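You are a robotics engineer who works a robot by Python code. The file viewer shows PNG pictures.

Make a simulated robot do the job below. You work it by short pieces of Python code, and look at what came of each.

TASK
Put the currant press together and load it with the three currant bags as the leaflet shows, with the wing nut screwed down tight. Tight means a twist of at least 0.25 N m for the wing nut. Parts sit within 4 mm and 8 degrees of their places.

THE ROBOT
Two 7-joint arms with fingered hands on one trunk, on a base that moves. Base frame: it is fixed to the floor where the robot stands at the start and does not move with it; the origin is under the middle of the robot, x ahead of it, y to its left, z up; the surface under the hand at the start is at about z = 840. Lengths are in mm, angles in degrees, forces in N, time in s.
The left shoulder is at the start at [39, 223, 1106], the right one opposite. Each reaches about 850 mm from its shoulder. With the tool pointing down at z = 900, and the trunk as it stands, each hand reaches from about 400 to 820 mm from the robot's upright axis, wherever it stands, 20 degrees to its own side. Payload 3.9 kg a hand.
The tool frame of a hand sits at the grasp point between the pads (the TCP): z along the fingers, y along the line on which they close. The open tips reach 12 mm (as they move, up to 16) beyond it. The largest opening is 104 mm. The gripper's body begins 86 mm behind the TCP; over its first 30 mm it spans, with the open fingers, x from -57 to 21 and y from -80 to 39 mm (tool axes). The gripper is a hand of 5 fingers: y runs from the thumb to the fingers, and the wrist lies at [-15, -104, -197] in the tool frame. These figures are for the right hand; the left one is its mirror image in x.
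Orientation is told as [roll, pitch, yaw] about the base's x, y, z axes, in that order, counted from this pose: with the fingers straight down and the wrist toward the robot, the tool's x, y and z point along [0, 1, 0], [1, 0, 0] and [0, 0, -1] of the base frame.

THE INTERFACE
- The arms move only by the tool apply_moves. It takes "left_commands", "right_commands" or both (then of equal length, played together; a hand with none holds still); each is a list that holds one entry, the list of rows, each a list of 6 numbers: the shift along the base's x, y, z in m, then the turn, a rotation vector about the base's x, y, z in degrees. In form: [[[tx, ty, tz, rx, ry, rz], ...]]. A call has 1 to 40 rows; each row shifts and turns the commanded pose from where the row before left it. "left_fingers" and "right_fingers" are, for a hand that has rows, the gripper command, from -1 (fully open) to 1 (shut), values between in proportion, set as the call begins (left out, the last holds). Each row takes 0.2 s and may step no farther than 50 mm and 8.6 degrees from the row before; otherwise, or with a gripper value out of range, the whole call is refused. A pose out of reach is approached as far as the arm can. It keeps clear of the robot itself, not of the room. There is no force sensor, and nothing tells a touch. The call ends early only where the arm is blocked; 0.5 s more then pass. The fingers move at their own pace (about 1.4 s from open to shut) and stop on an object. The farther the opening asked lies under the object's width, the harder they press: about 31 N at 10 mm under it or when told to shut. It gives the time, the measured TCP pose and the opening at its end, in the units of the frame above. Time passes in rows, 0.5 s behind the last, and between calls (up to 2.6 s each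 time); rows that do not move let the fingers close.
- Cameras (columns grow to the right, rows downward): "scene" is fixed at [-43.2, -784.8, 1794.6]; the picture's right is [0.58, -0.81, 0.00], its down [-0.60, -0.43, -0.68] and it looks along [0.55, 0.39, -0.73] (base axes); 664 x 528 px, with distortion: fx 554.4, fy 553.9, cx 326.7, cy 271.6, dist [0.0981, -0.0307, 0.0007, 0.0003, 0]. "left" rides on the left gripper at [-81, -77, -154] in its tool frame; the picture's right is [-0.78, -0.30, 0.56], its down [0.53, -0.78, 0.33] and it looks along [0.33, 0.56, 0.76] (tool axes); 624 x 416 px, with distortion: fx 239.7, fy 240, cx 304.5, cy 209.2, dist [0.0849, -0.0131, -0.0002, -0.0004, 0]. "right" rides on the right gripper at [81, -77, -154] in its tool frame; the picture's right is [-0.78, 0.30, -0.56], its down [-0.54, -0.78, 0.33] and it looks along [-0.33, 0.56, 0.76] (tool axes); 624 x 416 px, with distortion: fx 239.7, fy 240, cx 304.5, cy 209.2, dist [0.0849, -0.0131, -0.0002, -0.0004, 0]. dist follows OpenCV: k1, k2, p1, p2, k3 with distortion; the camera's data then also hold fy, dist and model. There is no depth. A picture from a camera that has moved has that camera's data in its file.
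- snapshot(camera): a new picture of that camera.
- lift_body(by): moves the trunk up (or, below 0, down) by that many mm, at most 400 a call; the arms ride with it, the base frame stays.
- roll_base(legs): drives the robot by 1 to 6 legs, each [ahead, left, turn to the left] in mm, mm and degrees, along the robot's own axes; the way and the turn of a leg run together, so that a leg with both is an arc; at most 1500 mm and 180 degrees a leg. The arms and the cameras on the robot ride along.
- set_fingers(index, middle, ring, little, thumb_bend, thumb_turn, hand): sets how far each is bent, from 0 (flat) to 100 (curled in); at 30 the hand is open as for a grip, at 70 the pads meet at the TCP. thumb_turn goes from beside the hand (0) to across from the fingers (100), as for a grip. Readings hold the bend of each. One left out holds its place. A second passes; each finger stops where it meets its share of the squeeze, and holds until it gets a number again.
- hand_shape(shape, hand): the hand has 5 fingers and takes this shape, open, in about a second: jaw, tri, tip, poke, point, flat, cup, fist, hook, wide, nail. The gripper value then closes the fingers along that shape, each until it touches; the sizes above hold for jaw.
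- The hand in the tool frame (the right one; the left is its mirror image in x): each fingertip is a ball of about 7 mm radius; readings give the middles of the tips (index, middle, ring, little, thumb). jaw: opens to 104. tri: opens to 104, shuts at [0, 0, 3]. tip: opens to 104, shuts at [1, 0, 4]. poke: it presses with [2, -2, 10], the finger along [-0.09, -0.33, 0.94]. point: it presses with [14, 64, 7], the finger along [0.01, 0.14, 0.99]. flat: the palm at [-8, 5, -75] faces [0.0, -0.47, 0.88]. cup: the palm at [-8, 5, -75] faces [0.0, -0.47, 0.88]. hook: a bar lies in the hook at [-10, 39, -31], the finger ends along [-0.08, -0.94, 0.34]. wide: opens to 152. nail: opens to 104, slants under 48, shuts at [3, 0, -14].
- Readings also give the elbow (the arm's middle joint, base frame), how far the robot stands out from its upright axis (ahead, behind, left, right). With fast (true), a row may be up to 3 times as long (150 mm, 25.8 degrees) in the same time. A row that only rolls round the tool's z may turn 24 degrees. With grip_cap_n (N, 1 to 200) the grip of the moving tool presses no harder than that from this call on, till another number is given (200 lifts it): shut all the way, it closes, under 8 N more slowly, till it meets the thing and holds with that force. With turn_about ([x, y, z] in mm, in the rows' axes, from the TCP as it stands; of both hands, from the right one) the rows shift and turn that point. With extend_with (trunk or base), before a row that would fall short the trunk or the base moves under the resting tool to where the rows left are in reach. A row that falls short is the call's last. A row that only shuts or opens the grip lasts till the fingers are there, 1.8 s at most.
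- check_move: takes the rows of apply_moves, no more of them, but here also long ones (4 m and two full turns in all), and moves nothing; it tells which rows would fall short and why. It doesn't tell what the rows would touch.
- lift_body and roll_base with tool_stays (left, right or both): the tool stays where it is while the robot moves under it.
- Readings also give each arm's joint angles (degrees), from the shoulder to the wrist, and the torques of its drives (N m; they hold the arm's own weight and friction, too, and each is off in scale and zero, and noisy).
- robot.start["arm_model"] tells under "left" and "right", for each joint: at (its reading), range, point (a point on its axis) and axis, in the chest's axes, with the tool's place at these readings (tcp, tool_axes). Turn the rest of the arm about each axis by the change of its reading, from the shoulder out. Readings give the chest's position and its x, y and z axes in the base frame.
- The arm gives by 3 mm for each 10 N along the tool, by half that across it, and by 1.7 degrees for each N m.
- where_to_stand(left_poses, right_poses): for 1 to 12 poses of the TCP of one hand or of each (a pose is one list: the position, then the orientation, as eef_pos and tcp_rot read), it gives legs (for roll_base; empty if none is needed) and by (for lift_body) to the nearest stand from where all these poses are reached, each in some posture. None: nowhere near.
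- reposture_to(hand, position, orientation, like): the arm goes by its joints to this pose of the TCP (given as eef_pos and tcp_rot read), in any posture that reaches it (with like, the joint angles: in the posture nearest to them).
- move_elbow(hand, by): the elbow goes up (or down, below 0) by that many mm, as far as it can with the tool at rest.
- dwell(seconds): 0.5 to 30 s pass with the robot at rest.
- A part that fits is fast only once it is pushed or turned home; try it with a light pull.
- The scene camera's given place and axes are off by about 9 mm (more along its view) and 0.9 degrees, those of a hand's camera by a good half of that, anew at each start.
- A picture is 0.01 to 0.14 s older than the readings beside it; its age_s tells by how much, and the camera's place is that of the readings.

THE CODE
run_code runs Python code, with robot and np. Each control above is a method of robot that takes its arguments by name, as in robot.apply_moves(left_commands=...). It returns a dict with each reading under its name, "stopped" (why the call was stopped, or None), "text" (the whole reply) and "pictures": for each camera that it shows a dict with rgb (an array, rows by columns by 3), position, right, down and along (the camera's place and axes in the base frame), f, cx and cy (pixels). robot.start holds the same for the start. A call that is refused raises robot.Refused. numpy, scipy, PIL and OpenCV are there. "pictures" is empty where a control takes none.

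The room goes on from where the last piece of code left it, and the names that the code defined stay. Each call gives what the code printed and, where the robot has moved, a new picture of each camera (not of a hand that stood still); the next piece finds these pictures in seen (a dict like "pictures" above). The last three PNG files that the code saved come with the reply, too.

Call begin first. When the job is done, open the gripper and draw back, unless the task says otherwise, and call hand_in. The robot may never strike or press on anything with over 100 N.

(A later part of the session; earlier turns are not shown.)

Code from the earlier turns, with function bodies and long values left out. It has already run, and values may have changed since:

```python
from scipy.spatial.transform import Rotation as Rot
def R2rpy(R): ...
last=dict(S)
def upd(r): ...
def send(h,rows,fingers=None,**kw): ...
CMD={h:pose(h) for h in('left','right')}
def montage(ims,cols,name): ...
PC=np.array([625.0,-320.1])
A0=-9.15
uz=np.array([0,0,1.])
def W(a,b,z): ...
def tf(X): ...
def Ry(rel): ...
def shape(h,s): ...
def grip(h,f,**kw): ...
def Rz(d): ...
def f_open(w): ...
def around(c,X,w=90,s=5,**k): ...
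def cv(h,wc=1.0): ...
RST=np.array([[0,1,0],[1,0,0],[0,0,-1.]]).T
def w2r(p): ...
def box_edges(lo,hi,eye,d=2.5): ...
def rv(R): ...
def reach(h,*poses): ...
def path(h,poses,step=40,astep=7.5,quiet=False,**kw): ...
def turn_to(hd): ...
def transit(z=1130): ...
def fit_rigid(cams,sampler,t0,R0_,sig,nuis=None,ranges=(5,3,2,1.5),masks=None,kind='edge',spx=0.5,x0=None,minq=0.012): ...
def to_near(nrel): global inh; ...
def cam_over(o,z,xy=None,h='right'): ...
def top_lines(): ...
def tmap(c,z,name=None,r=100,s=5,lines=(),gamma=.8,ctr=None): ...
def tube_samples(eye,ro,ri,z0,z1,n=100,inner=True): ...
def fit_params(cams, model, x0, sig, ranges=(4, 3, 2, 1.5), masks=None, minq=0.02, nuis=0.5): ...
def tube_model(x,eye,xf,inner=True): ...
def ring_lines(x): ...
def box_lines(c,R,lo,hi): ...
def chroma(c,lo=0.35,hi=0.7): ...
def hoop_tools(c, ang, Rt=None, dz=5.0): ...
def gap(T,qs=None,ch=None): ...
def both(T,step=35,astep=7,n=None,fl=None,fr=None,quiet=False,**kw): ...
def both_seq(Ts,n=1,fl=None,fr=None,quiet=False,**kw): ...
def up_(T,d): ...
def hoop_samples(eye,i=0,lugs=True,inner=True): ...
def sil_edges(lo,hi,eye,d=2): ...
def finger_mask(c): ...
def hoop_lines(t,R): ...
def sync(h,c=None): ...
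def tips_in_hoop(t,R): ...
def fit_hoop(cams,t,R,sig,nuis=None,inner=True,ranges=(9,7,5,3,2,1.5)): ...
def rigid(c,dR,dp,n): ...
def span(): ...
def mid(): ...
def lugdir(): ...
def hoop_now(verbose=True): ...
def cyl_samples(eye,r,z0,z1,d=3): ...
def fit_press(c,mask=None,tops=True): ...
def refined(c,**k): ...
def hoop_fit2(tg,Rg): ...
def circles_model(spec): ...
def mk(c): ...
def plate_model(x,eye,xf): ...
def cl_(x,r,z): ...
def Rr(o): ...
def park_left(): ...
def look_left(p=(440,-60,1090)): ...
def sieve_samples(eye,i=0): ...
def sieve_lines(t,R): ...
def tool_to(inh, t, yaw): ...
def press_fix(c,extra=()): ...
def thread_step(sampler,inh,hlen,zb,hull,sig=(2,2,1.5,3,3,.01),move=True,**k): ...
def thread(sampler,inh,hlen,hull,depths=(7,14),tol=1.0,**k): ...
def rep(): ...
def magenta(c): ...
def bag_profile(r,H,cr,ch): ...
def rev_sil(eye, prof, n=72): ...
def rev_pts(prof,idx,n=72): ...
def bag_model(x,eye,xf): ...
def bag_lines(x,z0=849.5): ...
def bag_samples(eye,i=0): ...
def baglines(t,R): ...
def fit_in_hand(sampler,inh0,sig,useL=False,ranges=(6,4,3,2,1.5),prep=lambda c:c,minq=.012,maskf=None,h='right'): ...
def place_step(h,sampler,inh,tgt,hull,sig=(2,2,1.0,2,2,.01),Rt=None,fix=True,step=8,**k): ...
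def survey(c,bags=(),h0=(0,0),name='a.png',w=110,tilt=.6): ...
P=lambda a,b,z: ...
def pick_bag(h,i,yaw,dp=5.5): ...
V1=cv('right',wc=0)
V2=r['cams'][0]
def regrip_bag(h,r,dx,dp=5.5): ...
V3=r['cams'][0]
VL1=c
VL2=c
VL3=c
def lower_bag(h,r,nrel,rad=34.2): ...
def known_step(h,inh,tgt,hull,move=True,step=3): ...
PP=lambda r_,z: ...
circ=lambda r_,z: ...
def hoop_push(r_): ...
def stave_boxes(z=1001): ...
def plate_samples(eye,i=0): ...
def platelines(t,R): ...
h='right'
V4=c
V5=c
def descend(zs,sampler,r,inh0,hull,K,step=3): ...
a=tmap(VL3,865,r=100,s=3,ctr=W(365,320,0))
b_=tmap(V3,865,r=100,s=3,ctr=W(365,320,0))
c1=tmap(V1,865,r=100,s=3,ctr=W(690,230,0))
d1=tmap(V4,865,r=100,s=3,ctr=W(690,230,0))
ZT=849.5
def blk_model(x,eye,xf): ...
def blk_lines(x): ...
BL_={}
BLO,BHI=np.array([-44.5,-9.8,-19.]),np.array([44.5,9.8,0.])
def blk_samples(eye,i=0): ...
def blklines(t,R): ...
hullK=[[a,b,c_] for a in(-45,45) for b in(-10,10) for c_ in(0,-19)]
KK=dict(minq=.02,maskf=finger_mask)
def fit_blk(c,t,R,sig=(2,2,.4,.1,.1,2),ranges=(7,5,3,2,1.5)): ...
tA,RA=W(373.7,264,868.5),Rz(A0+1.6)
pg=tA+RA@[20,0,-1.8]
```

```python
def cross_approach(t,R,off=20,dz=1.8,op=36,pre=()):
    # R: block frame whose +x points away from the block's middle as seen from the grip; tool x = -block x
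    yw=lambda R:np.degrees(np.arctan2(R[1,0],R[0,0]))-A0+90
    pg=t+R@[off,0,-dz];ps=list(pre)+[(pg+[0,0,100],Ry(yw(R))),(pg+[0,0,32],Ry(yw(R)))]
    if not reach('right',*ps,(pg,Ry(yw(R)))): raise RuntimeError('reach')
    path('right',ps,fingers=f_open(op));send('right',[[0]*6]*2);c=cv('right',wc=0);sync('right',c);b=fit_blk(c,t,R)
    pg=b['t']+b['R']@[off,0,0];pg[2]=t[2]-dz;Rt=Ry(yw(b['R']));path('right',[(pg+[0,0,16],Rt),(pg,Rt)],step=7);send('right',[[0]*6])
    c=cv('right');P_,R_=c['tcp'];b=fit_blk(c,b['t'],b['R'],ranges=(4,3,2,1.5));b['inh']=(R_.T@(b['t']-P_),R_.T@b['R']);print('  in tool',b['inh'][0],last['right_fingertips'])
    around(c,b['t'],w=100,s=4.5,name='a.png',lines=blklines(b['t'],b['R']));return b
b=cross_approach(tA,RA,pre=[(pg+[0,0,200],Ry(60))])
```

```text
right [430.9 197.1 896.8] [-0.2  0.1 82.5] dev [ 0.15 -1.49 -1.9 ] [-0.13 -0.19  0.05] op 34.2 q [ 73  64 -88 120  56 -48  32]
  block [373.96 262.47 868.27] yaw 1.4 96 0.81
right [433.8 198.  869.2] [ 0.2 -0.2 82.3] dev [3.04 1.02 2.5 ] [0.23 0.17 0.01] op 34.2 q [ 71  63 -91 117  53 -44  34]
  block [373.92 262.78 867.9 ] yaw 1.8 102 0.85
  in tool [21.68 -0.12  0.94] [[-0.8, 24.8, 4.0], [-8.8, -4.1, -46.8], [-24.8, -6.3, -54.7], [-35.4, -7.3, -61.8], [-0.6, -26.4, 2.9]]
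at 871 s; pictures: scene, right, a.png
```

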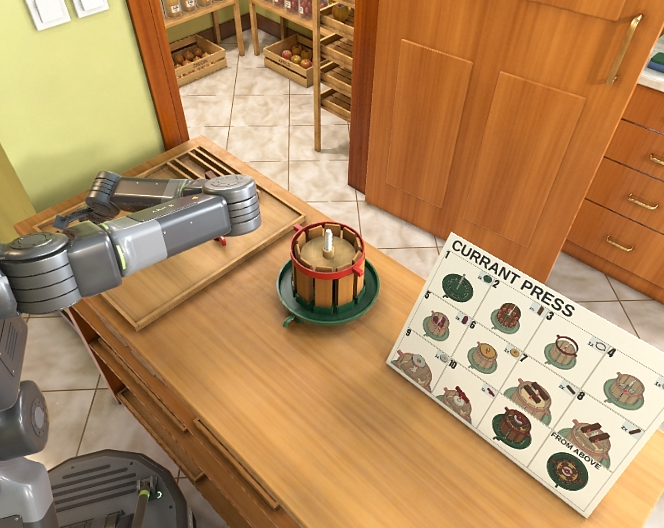

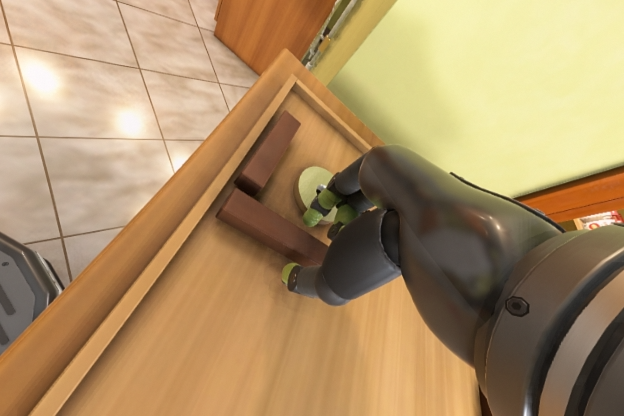

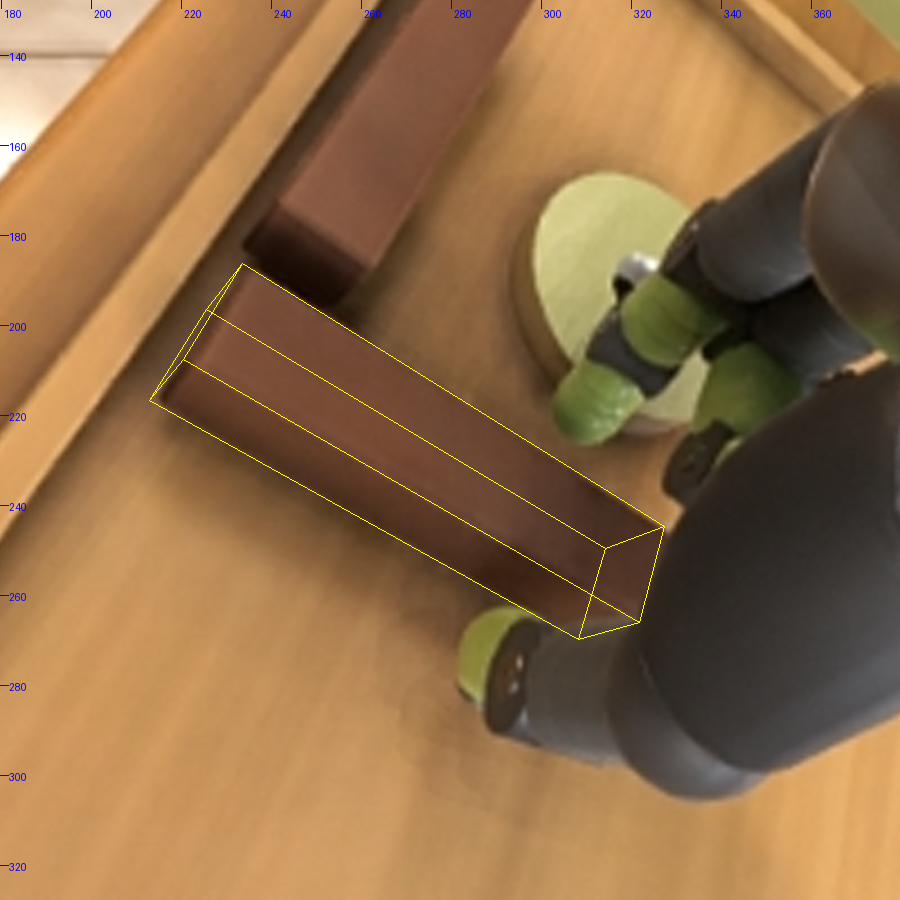

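```python
def settle(b,want,fit=fit_blk,n=3,tol=1.0):
    for i in range(n):
        e=b['inh'][0]-np.array(want)
        if np.abs(e).max()<tol: break
        p,R=CMD['right'];path('right',[(p+R@e,R)],step=3,quiet=True);send('right',[[0]*6])
        c=cv('right',wc=0);P_,R_=c['tcp'];b=fit(c,b['t'],b['R'],ranges=(4,3,2,1.5));b['inh']=(R_.T@(b['t']-P_),R_.T@b['R']);print('  in tool',b['inh'][0])
    return b
def pinch_lift(b,w=10,up=25):
    grip('right',f_open(w));send('right',[[0]*6]*2);p,R=CMD['right'];path('right',[(p+[0,0,up],R)],step=5)
    r=fit_in_hand(blk_samples,b['inh'],(2,2,1.5,4,5,4),**KK);print('  tilt',r['R'][2,:2]*57.3,last['right_fingertips'])
    around(r['cams'][0],r['t'],w=100,s=4.5,name='a.png',lines=blklines(r['t'],r['R']));return r
b=settle(b,(20.5,0,-1.8));r=pinch_lift(b)
```

```text
block [373.64 264.12 867.63] yaw 2.1 91 0.74
  in tool [20.05  0.32 -0.45]
  block [373.05 262.19 867.36] yaw 1.9 87 0.74
  in tool [20.27 -0.28 -1.81]
right opening 14.7 bend [64.0, 96.0, 98.0, 100.0, 64.0, 100.0] tips [[0.7, 13.7, 4.3], [-9.4, -2.5, -51.1], [-25.3, -7.2, -61.3], [-35.0, -8.2, -67.0], [0.0, -13.8, 2.1]]
right [430.8 198.5 888.8] [ 0.2 -0.2 82.2] dev [0.74 1.22 1.19] [ 0.23  0.17 -0.09] op 16.2 q [ 73  64 -90 119  56 -47  33]
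  inh [20.89  1.89 -2.13] [-2.24  0.03 94.34] 63 0.95 op 16.2
  tilt [1.12 1.62] [[1.4, 13.4, 4.0], [-8.6, -2.3, -57.6], [-25.3, -4.3, -64.9], [-37.8, -5.7, -69.5], [1.9, -14.4, 1.7]]
at 876 s; pictures: scene, right, a.png
```

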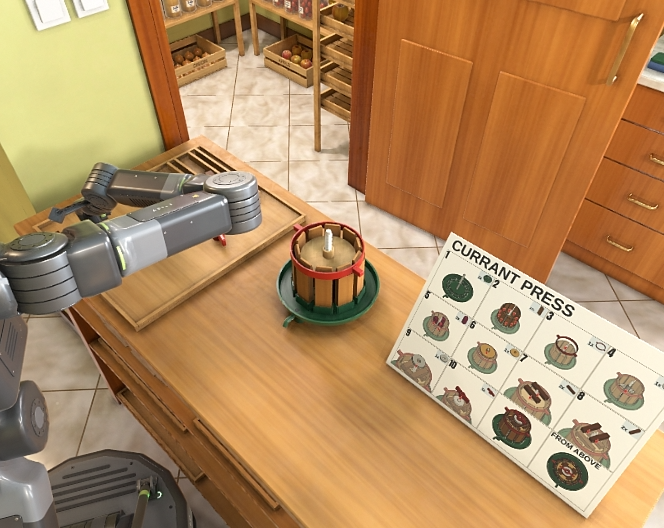

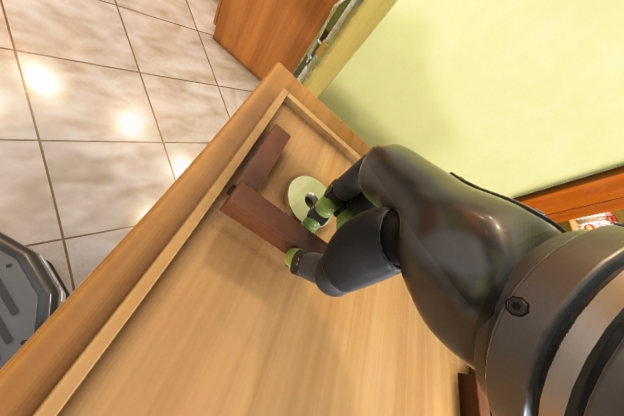

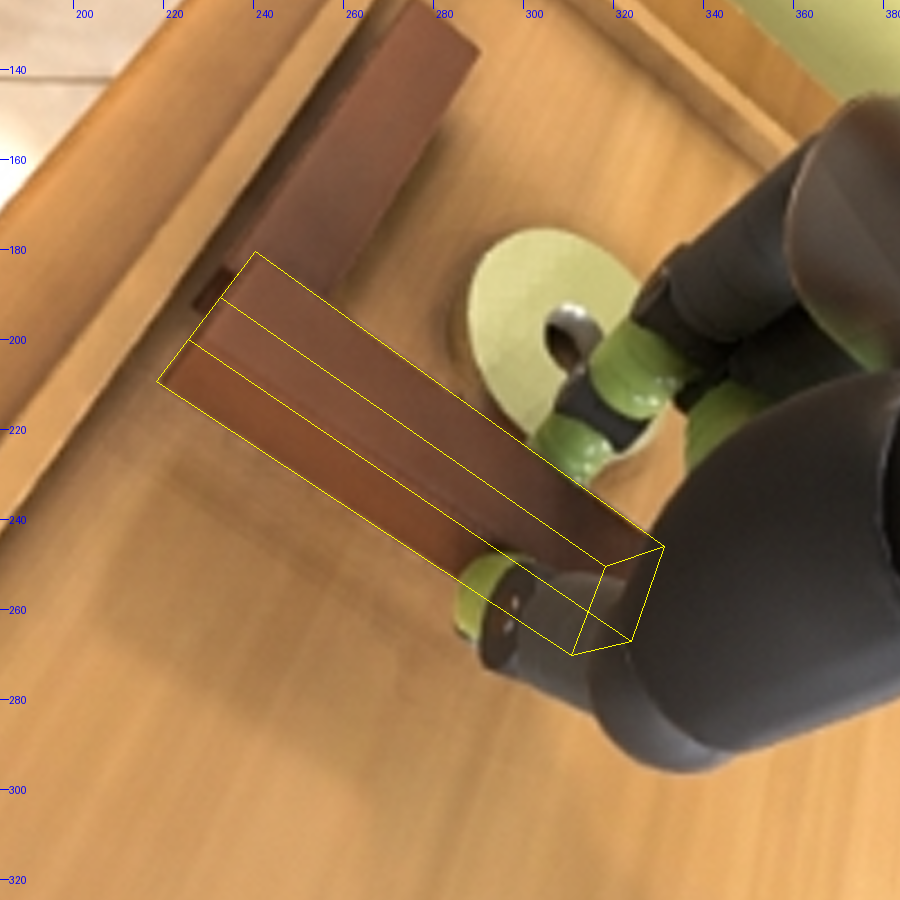

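```python
V6=r['cams'][0];upd(robot.dwell(seconds=3))
r=fit_in_hand(blk_samples,r['inh'],(2,2,1.5,4,5,4),**KK);print('  tilt',r['R'][2,:2]*57.3)
if np.abs(r['R'][2,:2]*57.3).max()<6:
    p,R=CMD[h];path(h,[(p+[0,0,50],R),(np.r_[p[:2],1060],Ry(65)),transit(1110)],step=25)
    turn_to(10.6)
    r=fit_in_hand(blk_samples,r['inh'],(2,2,1.5,4,5,4),**KK);print('  tilt',r['R'][2,:2]*57.3)
    around(r['cams'][0],r['t'],w=100,s=4.5,name='a.png',lines=blklines(r['t'],r['R']))
```

```text
inh [20.23  1.74 -0.77] [-1.9  -2.27 90.98] 69 0.96 op 16.2
  tilt [ 2.4 -0.1]
right [ 573.2  175.8 1113.7] [ 0.1 -0.1 24.4] dev [ 3.99 -0.31  3.7 ] [ 0.13 -0.05  0.1 ] op 16.2 q [ 97  60 -77 106  63 -93  67]
base [-4.6, 0.4, 10.6] toward table -4.6 chest z 1198.3
  inh [19.76  3.17  2.63] [-1.46 -8.3  90.  ] 74 0.89 op 16.0
  tilt [ 5.97 -4.19]
at 885 s; pictures: scene, right, left, a.png
```

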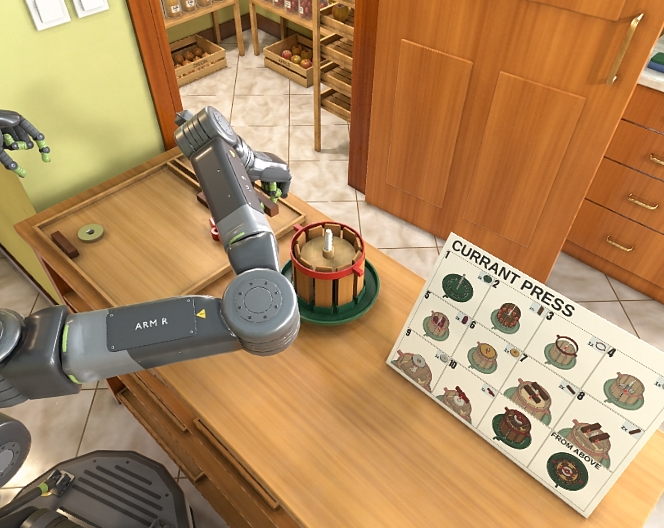

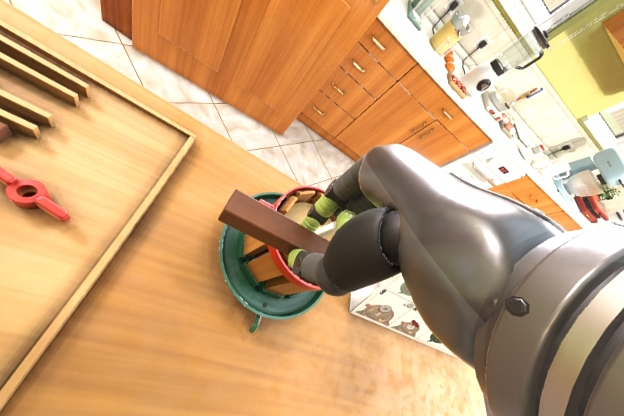

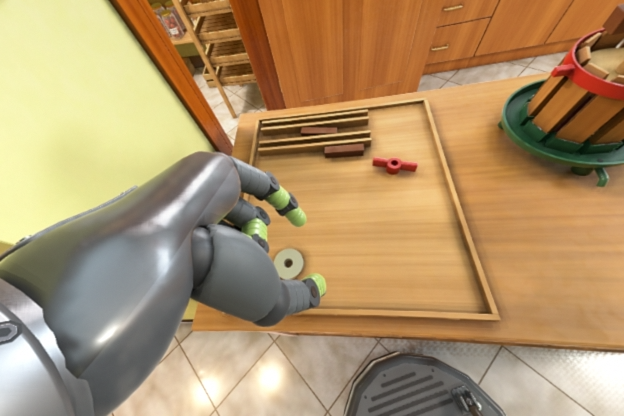

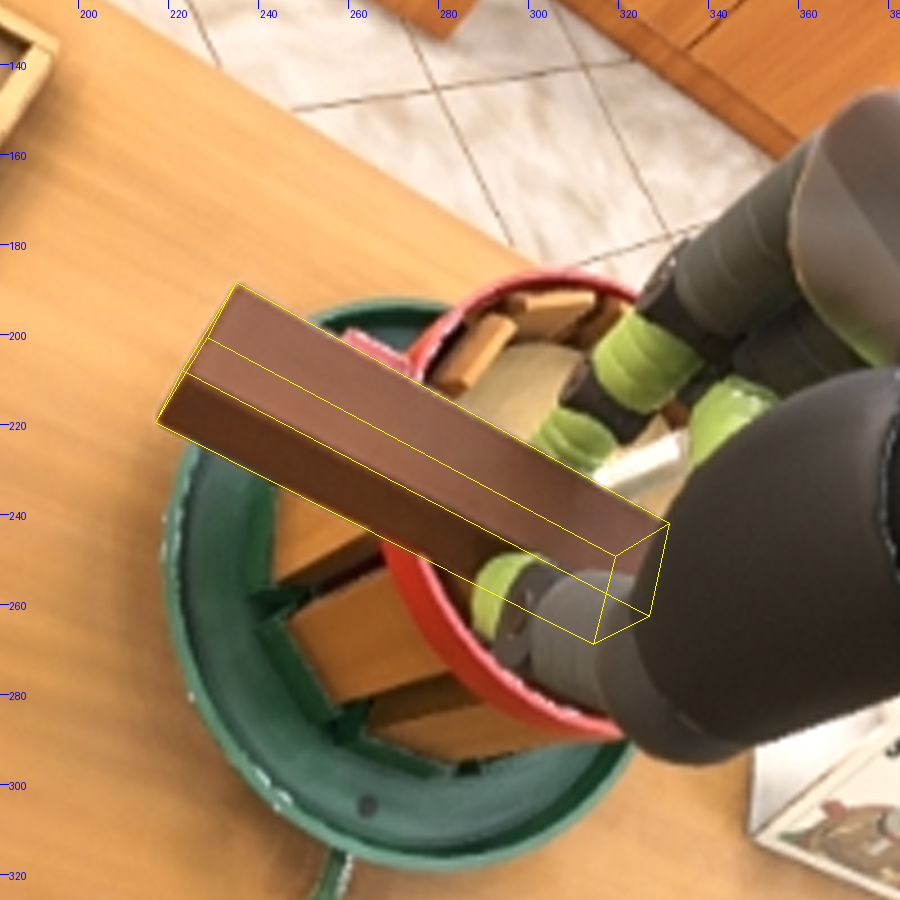

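```python
p,R=CMD[h]
tgt=W(540,90,868.5+12)
Rb=Rz(A0-90);Rt=Rb@r['inh'][1].T;pt=tgt-Rt@r['inh'][0];print(pt,R2rpy(Rt))
path(h,[(pt+[0,0,70],Rt),(pt,Rt)],step=45);send(h,[[0]*6])
r=fit_in_hand(blk_samples,r['inh'],(2,2,1.5,4,5,4),**KK);print('  tilt',r['R'][2,:2]*57.3,r['t'])
low=min((r['t']+np.array(hullK)@r['R'].T)[:,2]);p,R=CMD[h];path(h,[(p-[0,0,low-ZT],R)],step=4)
grip(h,f_open(36));send(h,[[0]*6]*2)
c=cv(h,wc=0);b=fit_blk(c,np.r_[r['t'][:2],868.5],Rb);around(c,b['t'],w=100,s=4.5,name='a.png',lines=blklines(b['t'],b['R']))
```

```text
[541.08 -16.17 880.73] [ 6.22 -4.35 -9.24]
right [543.2 -14.9 879.3] [ 6.3 -4.7 -8.9] dev [ 2.12  1.27 -1.43] [ 0.03 -0.36  0.35] op 16.0 q [ 74  33 -92 102  31 -80  99]
  inh [19.65  3.51  5.69] [-3.74 -9.98 88.26] 88 0.94 op 16.0
  tilt [2.55 0.69] [549.38   3.28 876.68]
right [542.6 -15.3 873.6] [ 6.3 -4.7 -8.9] dev [ 1.52  0.87 -1.05] [ 0.03 -0.36  0.35] op 16.0 q [ 73  33 -92 102  30 -79  99]
right opening 36.8 bend [56.0, 94.0, 97.0, 98.0, 55.0, 100.0] tips [[-0.3, 24.5, 4.8], [-7.9, -5.1, -47.9], [-24.9, -7.4, -57.5], [-36.1, -8.1, -64.0], [-0.2, -26.2, 3.1]]
  block [539.3   89.36 867.98] yaw -87.9 100 0.7
at 891 s; pictures: scene, right, a.png
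```

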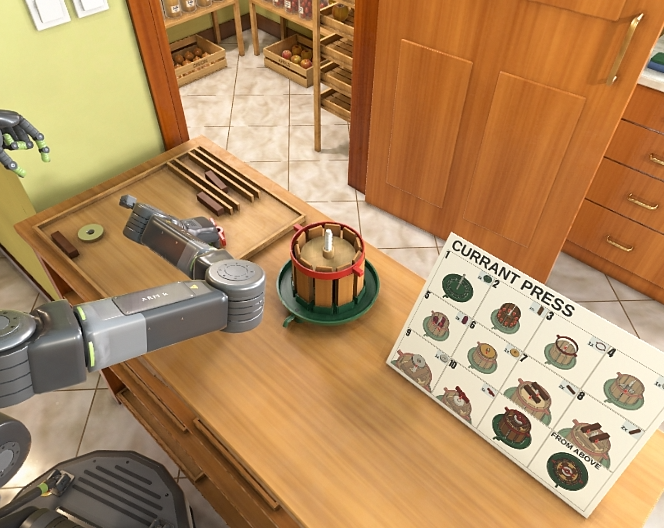

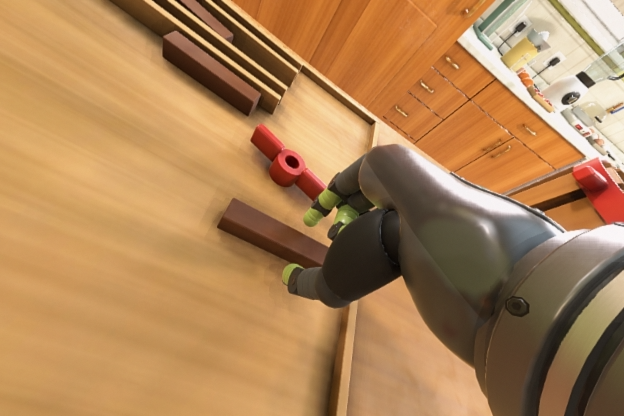

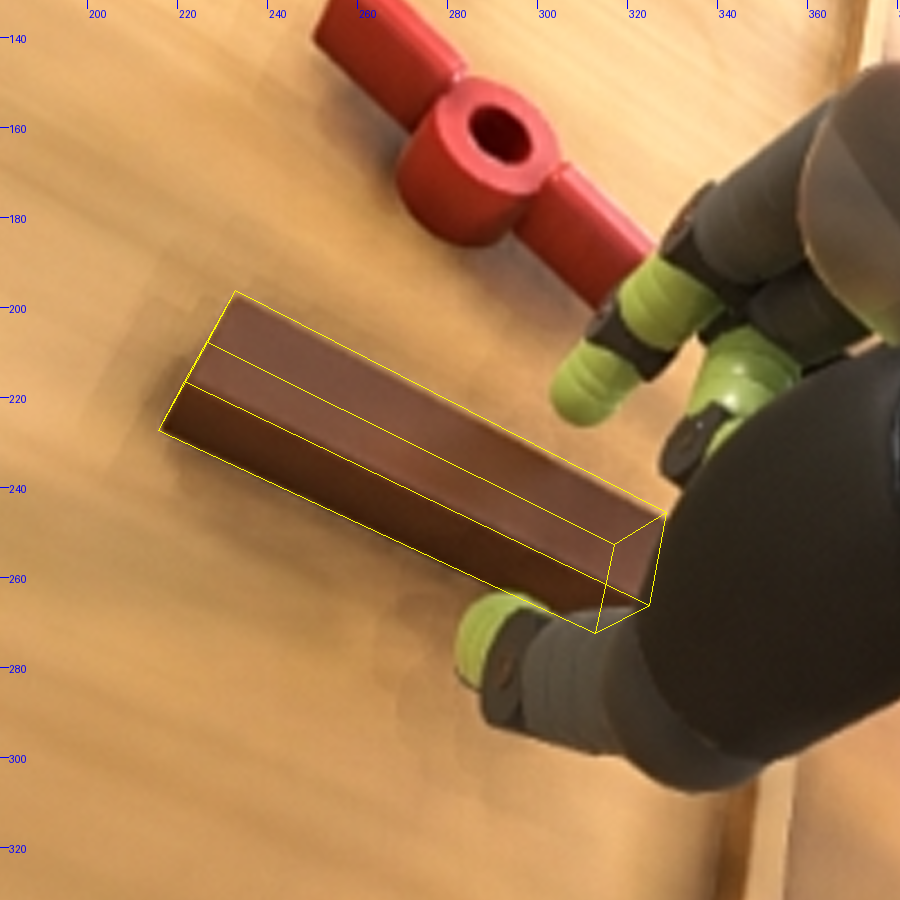

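```python
V7=c;sync(h,c)
yb=b['yaw']+90;pg=b['t']+b['R']@[20,0,0];pg[2]=868.3-5.5
path(h,[(pg+[0,0,6],Ry(yb)),(pg,Ry(yb))],step=4);send(h,[[0]*6])
c=cv(h,wc=0);P_,R_=c['tcp'];b=fit_blk(c,b['t'],b['R'],ranges=(4,3,2,1.5));b['inh']=(R_.T@(b['t']-P_),R_.T@b['R']);print(b['inh'][0])
b=settle(b,(20,0,-5.5));r=pinch_lift(b,up=10)
for i in range(3):
    upd(robot.dwell(seconds=3));r=fit_in_hand(blk_samples,r['inh'],(2,2,1.5,4,5,4),**KK);print('  tilt',r['R'][2,:2]*57.3,last['right_fingertips'][0],last['right_fingertips'][4])
around(r['cams'][0],r['t'],w=100,s=4.5,name='a.png',lines=blklines(r['t'],r['R']))
```

```text
right [541.6 -18.2 863.1] [ 0.1  0.2 -7.5] dev [-2.59 -0.81  0.3 ] [ 0.12  0.19 -0.44] op 37.0 q [ 74  30 -92  97  37 -81  92]
  block [538.4   89.39 867.54] yaw -88.2 99 0.68
[21.24  1.   -4.29]
  block [539.07  89.33 867.13] yaw -88.3 98 0.59
  in tool [20.12  0.69 -4.78]
right opening 14.0 bend [66.0, 97.0, 99.0, 100.0, 62.0, 100.0] tips [[2.0, 12.0, 4.1], [-8.2, -2.4, -52.8], [-25.1, -7.0, -61.4], [-34.8, -7.8, -66.5], [-0.7, -16.4, 2.6]]
right [543.3 -16.7 873.4] [ 0.1  0.2 -7.5] dev [-2.03 -0.42  1.81] [ 0.12  0.19 -0.44] op 14.6 q [ 75  30 -92  97  38 -81  92]
  inh [20.77  2.85 -1.1 ] [ 1.31 -4.66 94.4 ] 86 0.95 op 14.6
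  tilt [ 2.21 -3.8 ] [[-0.5, 13.3, 3.8], [-7.9, -2.4, -59.1], [-24.6, -3.7, -66.4], [-37.2, -5.9, -70.9], [2.0, -16.6, 3.4]]
  inh [20.72  2.74 -0.  ] [ 1.1  -5.73 92.9 ] 92 0.92 op 14.2
  tilt [ 2.98 -4.37] [1.3, 13.4, 3.5] [1.0, -16.6, 2.4]
  inh [20.52  2.41  0.3 ] [ 0.4  -6.26 92.  ] 91 0.97 op 14.2
  tilt [ 3.73 -4.28] [1.3, 13.4, 3.5] [1.0, -16.6, 2.4]
  inh [21.69  5.12 -0.39] [ 1.92 -3.81 98.47] 93 0.92 op 15.0
  tilt [ 1.4  -3.61] [2.4, 12.8, 3.4] [3.1, -15.5, 3.0]
at 906 s; pictures: scene, right, a.png
```

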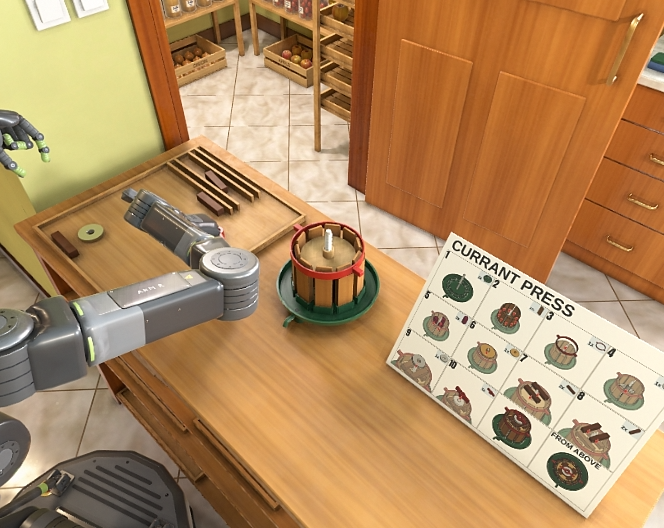

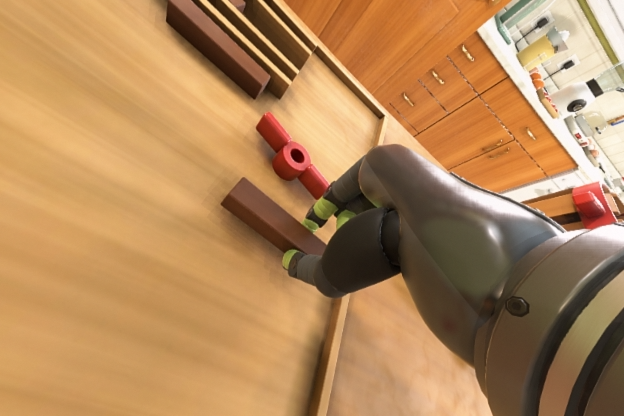

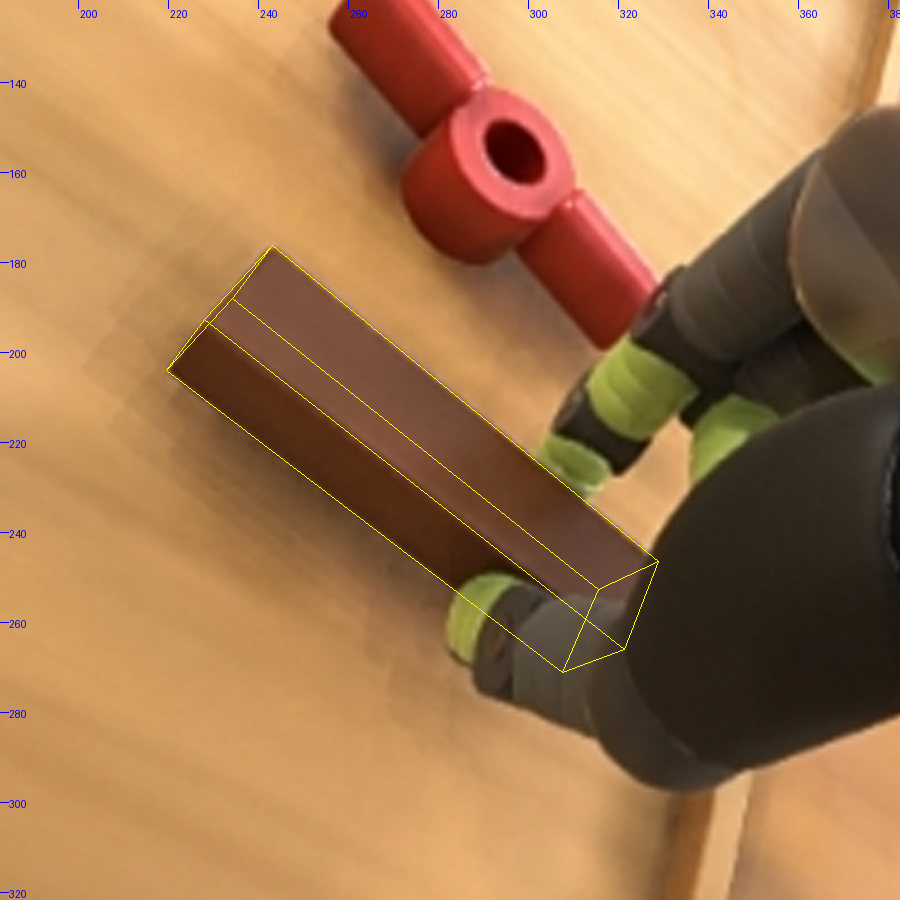

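```python
p,R=CMD[h];path(h,[(p-[0,0,7],R)],step=3);grip(h,f_open(36));send(h,[[0]*6]);path(h,[(p+[0,0,35],R)],step=12)
shape(h,'tri')
c=cv(h,wc=0);b=fit_blk(c,b['t'],b['R'],sig=(3,3,.4,.1,.1,6),ranges=(9,7,5,3,2,1.5))
b=cross_approach(np.r_[b['t'][:2],868.3],b['R'],off=21,dz=4.5)
b=settle(b,(21,0,-4.5));r=pinch_lift(b,up=10)
for i in range(3):
    upd(robot.dwell(seconds=3));r=fit_in_hand(blk_samples,r['inh'],(2,2,1.5,4,5,4),**KK);print('  tilt',r['R'][2,:2]*57.3,last['right_fingertips'][0],last['right_fingertips'][4])
around(r['cams'][0],r['t'],w=100,s=4.5,name='a.png',lines=blklines(r['t'],r['R']))
```

```text
right [544.2 -16.5 865.4] [ 0.1  0.2 -7.5] dev [-1.13 -0.22  0.81] [ 0.12  0.19 -0.44] op 14.8 q [ 74  30 -92  96  37 -80  92]
right opening 35.7 bend [55.0, 93.0, 96.0, 97.0, 56.0, 100.0] tips [[0.2, 26.1, 4.1], [-9.2, -3.9, -47.8], [-25.2, -6.1, -57.1], [-36.8, -8.2, -62.5], [0.4, -26.6, 2.6]]
right [542.8 -17.3 906.9] [ 0.1  0.2 -7.5] dev [-2.53 -1.02  0.31] [ 0.12  0.19 -0.44] op 35.7 q [ 78  31 -89  99  40 -84  90]
  block [534.41  91.03 867.15] yaw -80.3 131 0.59
right [539.1 -15.3 900.6] [-0.1  0.2  0.4] dev [-3.17  0.81  4.8 ] [-0.1   0.2  -0.12] op 36.9 q [ 78  33 -90 101  40 -79  84]
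  block [534.14  91.03 868.44] yaw -80.5 102 0.67
right [542.4 -16.8 861.2] [ 0.  -0.2  0.5] dev [ 0.48 -0.73 -2.6 ] [ 0.  -0.2  0.2] op 35.7 q [ 74  32 -93  98  36 -74  86]
  block [535.06  91.54 867.99] yaw -79.2 95 0.72
  in tool [21.98  0.56 -6.35] [[7.7, 24.8, 3.6], [-8.6, 25.6, 4.5], [-25.2, -7.5, -56.0], [-35.8, -7.3, -61.4], [-0.2, -24.6, 2.7]]
  block [535.3   91.84 867.58] yaw -79.3 97 0.72
  in tool [21.77  0.91 -4.96]
right opening 16.7 bend [64.0, 65.0, 98.0, 99.0, 63.0, 100.0] tips [[6.3, 15.3, 3.1], [-9.8, 13.9, 3.5], [-25.2, -6.8, -60.1], [-36.2, -8.1, -66.2], [0.2, -14.3, 3.2]]
right [543.6 -17.  872.6] [ 0.  -0.2  0.5] dev [ 1.12 -1.92 -3.05] [ 0.  -0.2  0.2] op 16.6 q [ 75  32 -92  98  37 -76  85]
  inh [21.76  1.81 -2.55] [-1.52 -5.54 89.88] 82 0.95 op 16.6
  tilt [ 4.42 -2.48] [[8.8, 13.3, 3.1], [-8.2, 14.3, 3.3], [-24.5, -4.1, -66.1], [-36.7, -4.9, -71.3], [-1.2, -15.2, 1.3]]
  inh [21.4   3.74 -1.16] [ 0.05 -5.24 90.96] 88 0.95 op 16.6
  tilt [ 3.25 -3.26] [8.6, 15.7, 3.3] [0.5, -13.7, 2.3]
  inh [21.49  2.75 -1.15] [-0.52 -5.86 89.95] 88 0.95 op 16.7
  tilt [ 3.99 -3.32] [9.3, 13.7, 2.4] [-0.9, -15.4, 2.2]
  inh [21.64  3.13 -1.15] [-0.16 -5.28 90.27] 86 0.97 op 16.7
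  tilt [ 3.39 -3.17] [9.3, 13.7, 2.4] [0.2, -14.9, 2.8]
at 928 s; pictures: scene, right, a.png
```

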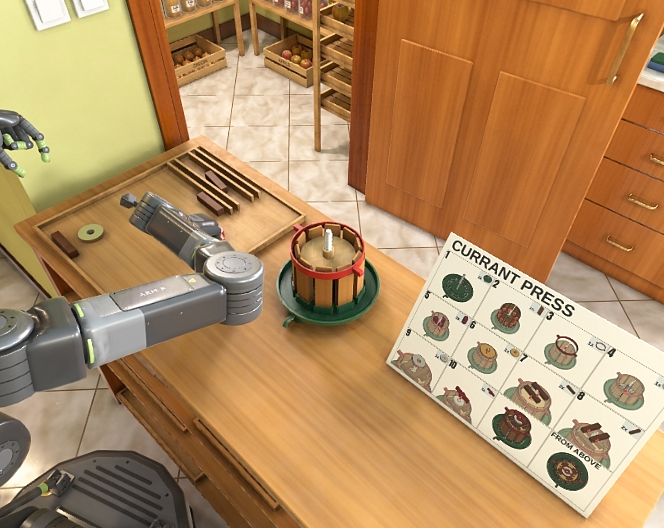

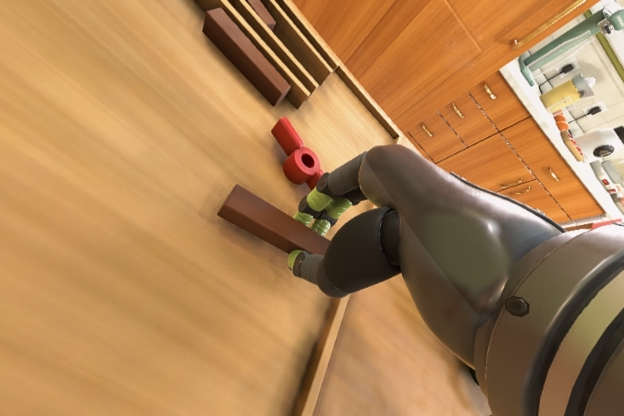

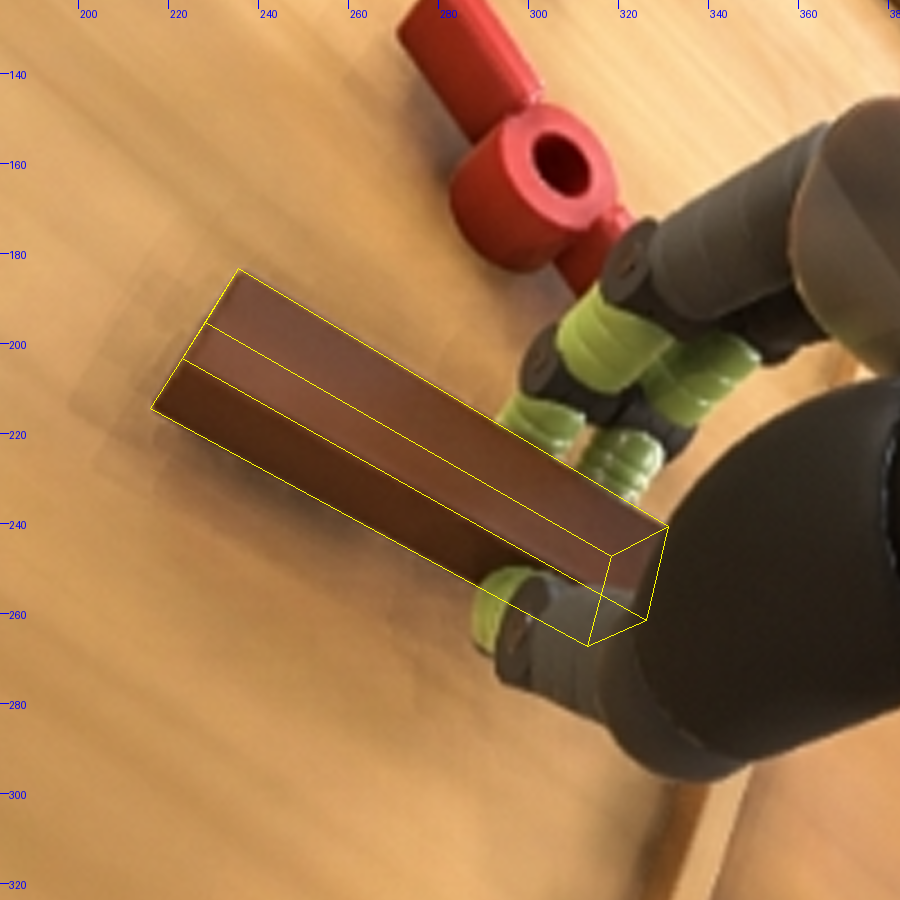

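```python
def toolfit_blk(c,x0,sig):
    P_,R_=c['tcp'];Rb0=np.array([[-1,0,0],[0,1,0],[0,0,-1.]])
    def ps(x): return P_+R_@x[:3],R_@Rot.from_rotvec(x[3:6],degrees=True).as_matrix()@Rb0
    def model(x,eye,xf):
        t,R=ps(xf);lo=np.array([-44.5,-xf[6]/2,-xf[7]]);hi=np.array([44.5,xf[6]/2,0]);X,D=box_edges(lo,hi,R.T@(eye-t),2);X=(X-lo)/(hi-lo)
        lo=np.array([-44.5,-x[6]/2,-x[7]]);hi=np.array([44.5,x[6]/2,0]);t,R=ps(x);return t+(lo+X*(hi-lo))@R.T,D@R.T
    x=fit_params([c],model,x0,sig,masks=[finger_mask(c)],nuis=.01,ranges=(6,4,3,2,1.5));return x,ps(x)
c=r['cams'][0];print(r['inh'][1])
for sg in ((2,.3,3,4,5,4,1.5,1.5),(2,.3,3,.5,5,4,1.5,1.5),(2,3,.3,4,5,4,1.5,1.5)):
    x,(t,R)=toolfit_blk(c,(21.5,-.3,-3.5,0,2,0,19.6,19),sg)
montage([around(c,t,w=70,s=4.3,gamma=.6),around(V7,W(539,89,868),w=70,s=4.3,gamma=.6)],2,'a.png')
```

```text
[[-1.   -0.01  0.06]
 [-0.    1.    0.06]
 [-0.06  0.06 -1.  ]]
fit [21.98 -0.26 -7.    2.24 -3.28  0.29 18.64 18.86] sd [0.1  0.29 0.51 1.42 0.8  0.44 0.31 0.96] 85 0.96
fit [22.02 -0.33 -7.11  0.25 -3.78  0.45 18.3  20.23] sd [0.1  0.28 0.51 0.47 0.66 0.37 0.18 0.46] 86 0.97
fit [21.77  1.73 -3.53  2.75 -3.2   0.26 19.18 18.94] sd [0.1  0.19 0.3  1.85 0.99 0.58 0.41 1.23] 85 0.96
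at 928 s; pictures: a.png
```

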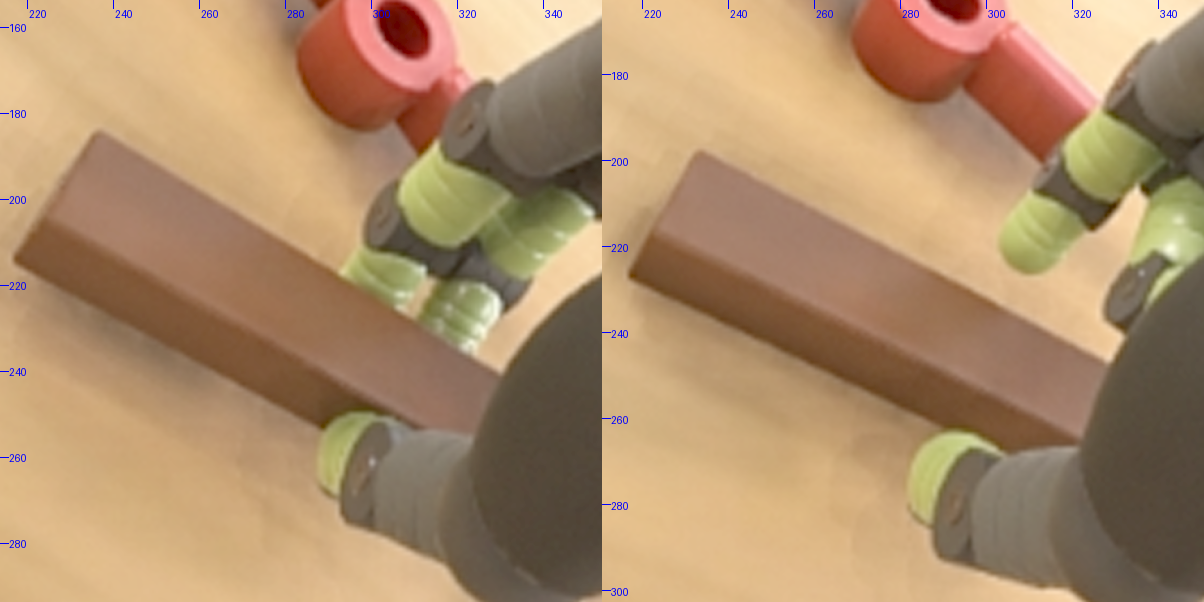

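```python
BLO,BHI=np.array([-44.5,-9.45,-18.9]),np.array([44.5,9.45,0.])
Rb0=np.array([[-1,0,0],[0,1,0],[0,0,-1.]])
inh=(np.array([22,.6,-5.2]),Rot.from_rotvec([1,-3.3,.3],degrees=True).as_matrix()@Rb0)
def blk_tool(inh,t,Rb): Rt=Rb@inh[1].T;return np.array(t)-Rt@inh[0],Rt
SGB=(1,1,.3,1.5,1.5,2)
def blk_step(r,tgt,Rb,step=8,sig=SGB):
    return place_step('right',blk_samples,r['inh'],tgt,hullK,sig=sig,Rt=Rb,step=step,**KK)
Rb=Rz(A0-90);pt,Rt=blk_tool(inh,P(23.2,0,1075),Rb)
p,R=CMD[h];print(reach(h,(np.r_[p[:2],1090],R),(pt+[0,0,15],Rt),(pt-[0,0,82],Rt)))
path(h,[(p+[0,0,40],R),(np.r_[p[:2],1090],R),(pt+[0,0,15],Rt),(pt,Rt)],step=30);send(h,[[0]*6]*2)
r=fit_in_hand(blk_samples,inh,SGB,**KK);sync(h,r['cams'][0])
r=blk_step(r,P(23.2,0,1045),Rb);r=blk_step(r,P(23.2,0,1024),Rb)
r=fit_in_hand(blk_samples,r['inh'],SGB,**KK);print(tf(r['t']-np.r_[PC[:2],0]))
around(r['cams'][0],r['t'],w=120,s=4,name='a.png',lines=blklines(r['t'],r['R']))
```

```text
True
right [ 643.5 -350.1 1067.6] [ 3.3 -1.3 -8.9] dev [-0.58 -4.98 -0.93] [-0.04 -0.29 -0.02] op 16.3 q [ 88  66 -74  82  66 -70  38]
  inh [21.85  1.06 -5.14] [-0.93 -5.63 91.26] 77 0.91 op 16.3
  inh [21.9   1.09 -5.08] [-1.25 -6.39 91.72] 78 0.91 op 16.3
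  press [-0.45 -0.5  -0.35 -0.03 -0.01  0.  ] [44, 34] 1.0 hoop off [-0.78  1.51 -0.63]
  err [ 1.48 -2.11 27.97] tilt [2.04 1.55] rot [ 1.23 -2.25  1.46]
  inh [22.35  1.08 -5.05] [-1.   -5.26 91.18] 71 0.79 op 16.3
  press [-0.06 -0.73 -0.11 -0.03 -0.01  0.  ] [33, 40] 0.99 hoop off [-0.67  1.61 -0.54]
  err [ 0.55  1.39 20.73] tilt [-0.23 -1.09] rot [-1.04  0.41 -0.48]
  inh [23.65  1.2  -5.1 ] [ 4.55  0.77 87.01] 80 0.66 op 16.3
[  22.36    1.11 1023.73]
at 936 s; pictures: scene, right, a.png
```

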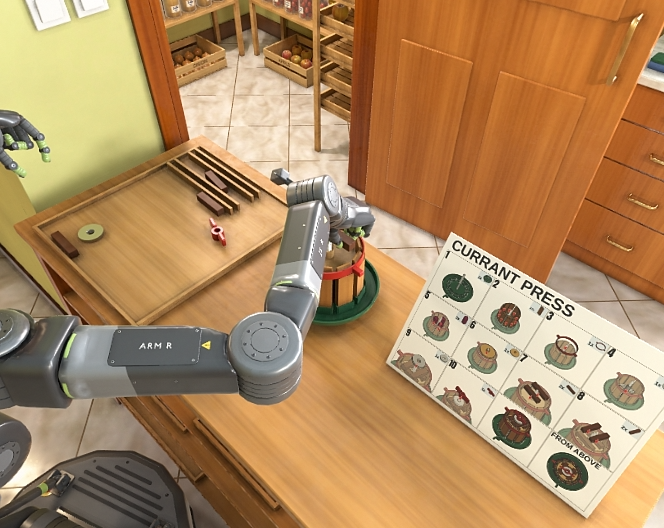

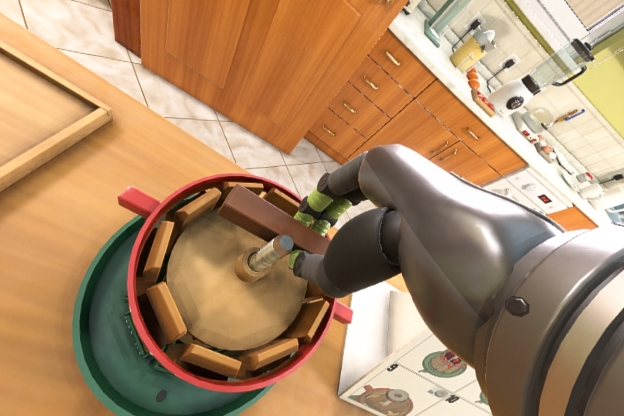

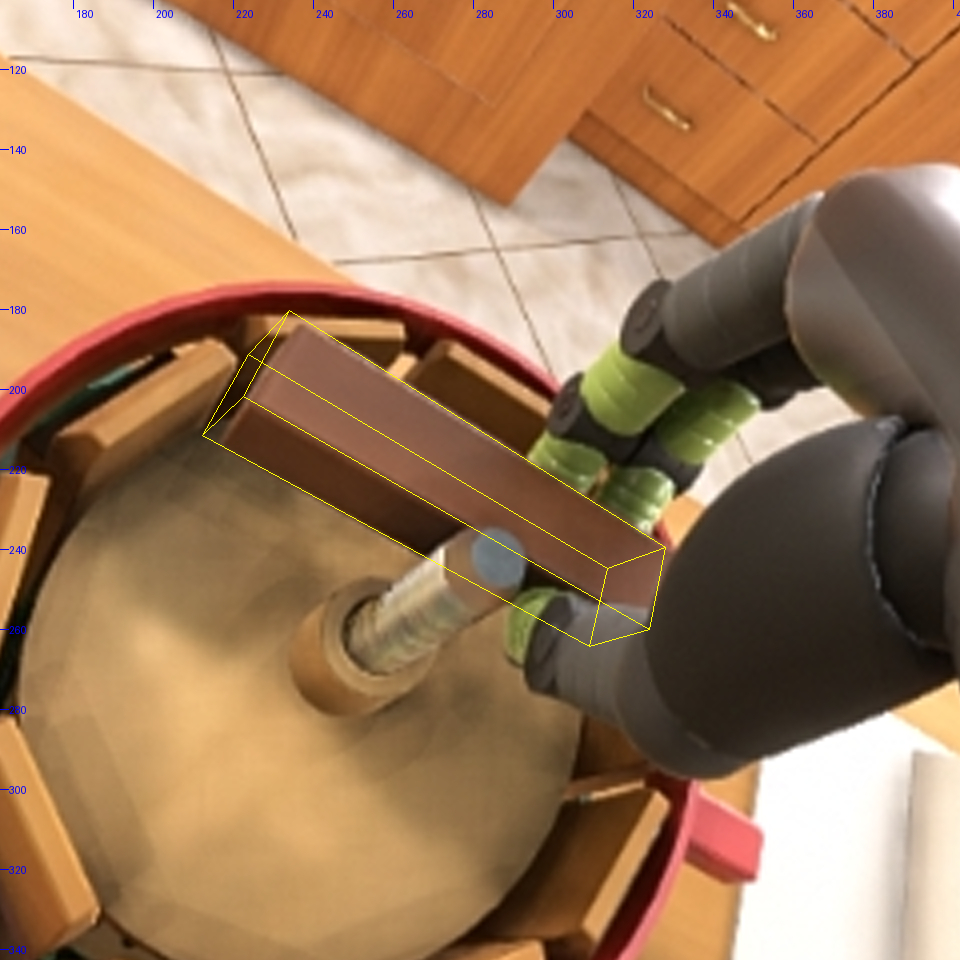

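```python
inh=(np.array([21.9,1.05,-5.1]),Rot.from_rotvec([-1,-5.4,91.2],degrees=True).as_matrix()@RST)
def known_step(h,inh,tgt,hull,Rt=None,move=True,step=3,gain=1):
    c=cv(h,wc=0);P_,R_=c['tcp'];t=P_+R_@inh[0];Rb=R_@inh[1];off=press_fix(c,[t+np.array(hull)@Rb.T])['x'][:3]*[1,1,0]
    dR=Rot.from_rotvec(np.cross(Rb[:,2],uz)).as_matrix() if Rt is None else Rt@Rb.T;print(' err',tf(t-off-tgt),'rot',rv(dR))
    if move:
        dp=np.array(tgt)+off+dR@(P_-t)-P_;dp[:2]*=gain;path(h,[(CMD[h][0]+dp,dR@CMD[h][1])],step=step)
    return c,t,Rb
known_step(h,inh,P(22.8,0,1010),hullK,Rb)
known_step(h,inh,P(22.8,0,1002),hullK,Rb,gain=.6)
known_step(h,inh,P(22.8,0,997.5),hullK,Rb,gain=.6,step=2.5)
c,t,R_=known_step(h,inh,P(22.8,0,997.5),hullK,Rb,move=False)
around(c,t,w=120,s=4,name='a.png',lines=blklines(t,R_));print(last['right_fingertips'])
```

```text
press [ 0.05 -0.6  -0.43 -0.03 -0.02  0.  ] [35, 50] 0.99 hoop off [-0.74  1.44 -0.72]
 err [-0.65  0.28 13.12] rot [0.25 0.02 0.03]
right [ 644.5 -347.2 1003.3] [ 3.8 -2.8 -8.1] dev [ 0.99 -0.72 -1.43] [-0.14  0.19 -0.22] op 16.3 q [ 82  68 -78  85  64 -59  43]
  press [-0.42 -0.4  -0.65 -0.04 -0.02 -0.  ] [33, 53] 0.99 hoop off [-0.61  1.35 -0.81]
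 err [ 0.98 -1.2   7.4 ] rot [ 0.18 -0.05  0.05]
right [ 643.5 -345.8 1001.3] [ 4.2 -3.3 -7.8] dev [ 0.44 -0.14  4.05] [ 0.01 -0.31  0.06] op 16.6 q [ 82  68 -78  85  63 -58  43]
  press [ 0.19 -0.24 -0.01 -0.02 -0.01  0.  ] [33, 51] 1.0 hoop off [-0.02  0.46 -0.42]
 err [ 0.05 -0.31 10.28] rot [-0.09  0.46 -0.09]
right [ 643.8 -345.1  999.9] [ 4.2 -4.1 -8.1] dev [ 0.79  0.38 12.86] [-0.02 -1.56 -0.15] op 16.9 q [ 81  68 -78  85  62 -57  44]
Traceback (most recent call last):
  File "code162", line 10, in <module>
    known_step(h,inh,P(22.8,0,997.5),hullK,Rb,gain=.6,step=2.5)
    ~~~~~~~~~~^^^^^^^^^^^^^^^^^^^^^^^^^^^^^^^^^^^^^^^^^^^^^^^^^
  File "code162", line 6, in known_step
    dp=np.array(tgt)+off+dR@(P_-t)-P_;dp[:2]*=gain;path(h,[(CMD[h][0]+dp,dR@CMD[h][1])],step=step)
                                                   ~~~~^^^^^^^^^^^^^^^^^^^^^^^^^^^^^^^^^^^^^^^^^^^
  File "code54", line 30, in path
    if r.get('stopped') or np.linalg.norm(dp)>8: raise RuntimeError('move fell short')
                                                 ^^^^^^^^^^^^^^^^^^^^^^^^^^^^^^^^^^^^^
RuntimeError: move fell short
at 939 s; pictures: scene, right
```

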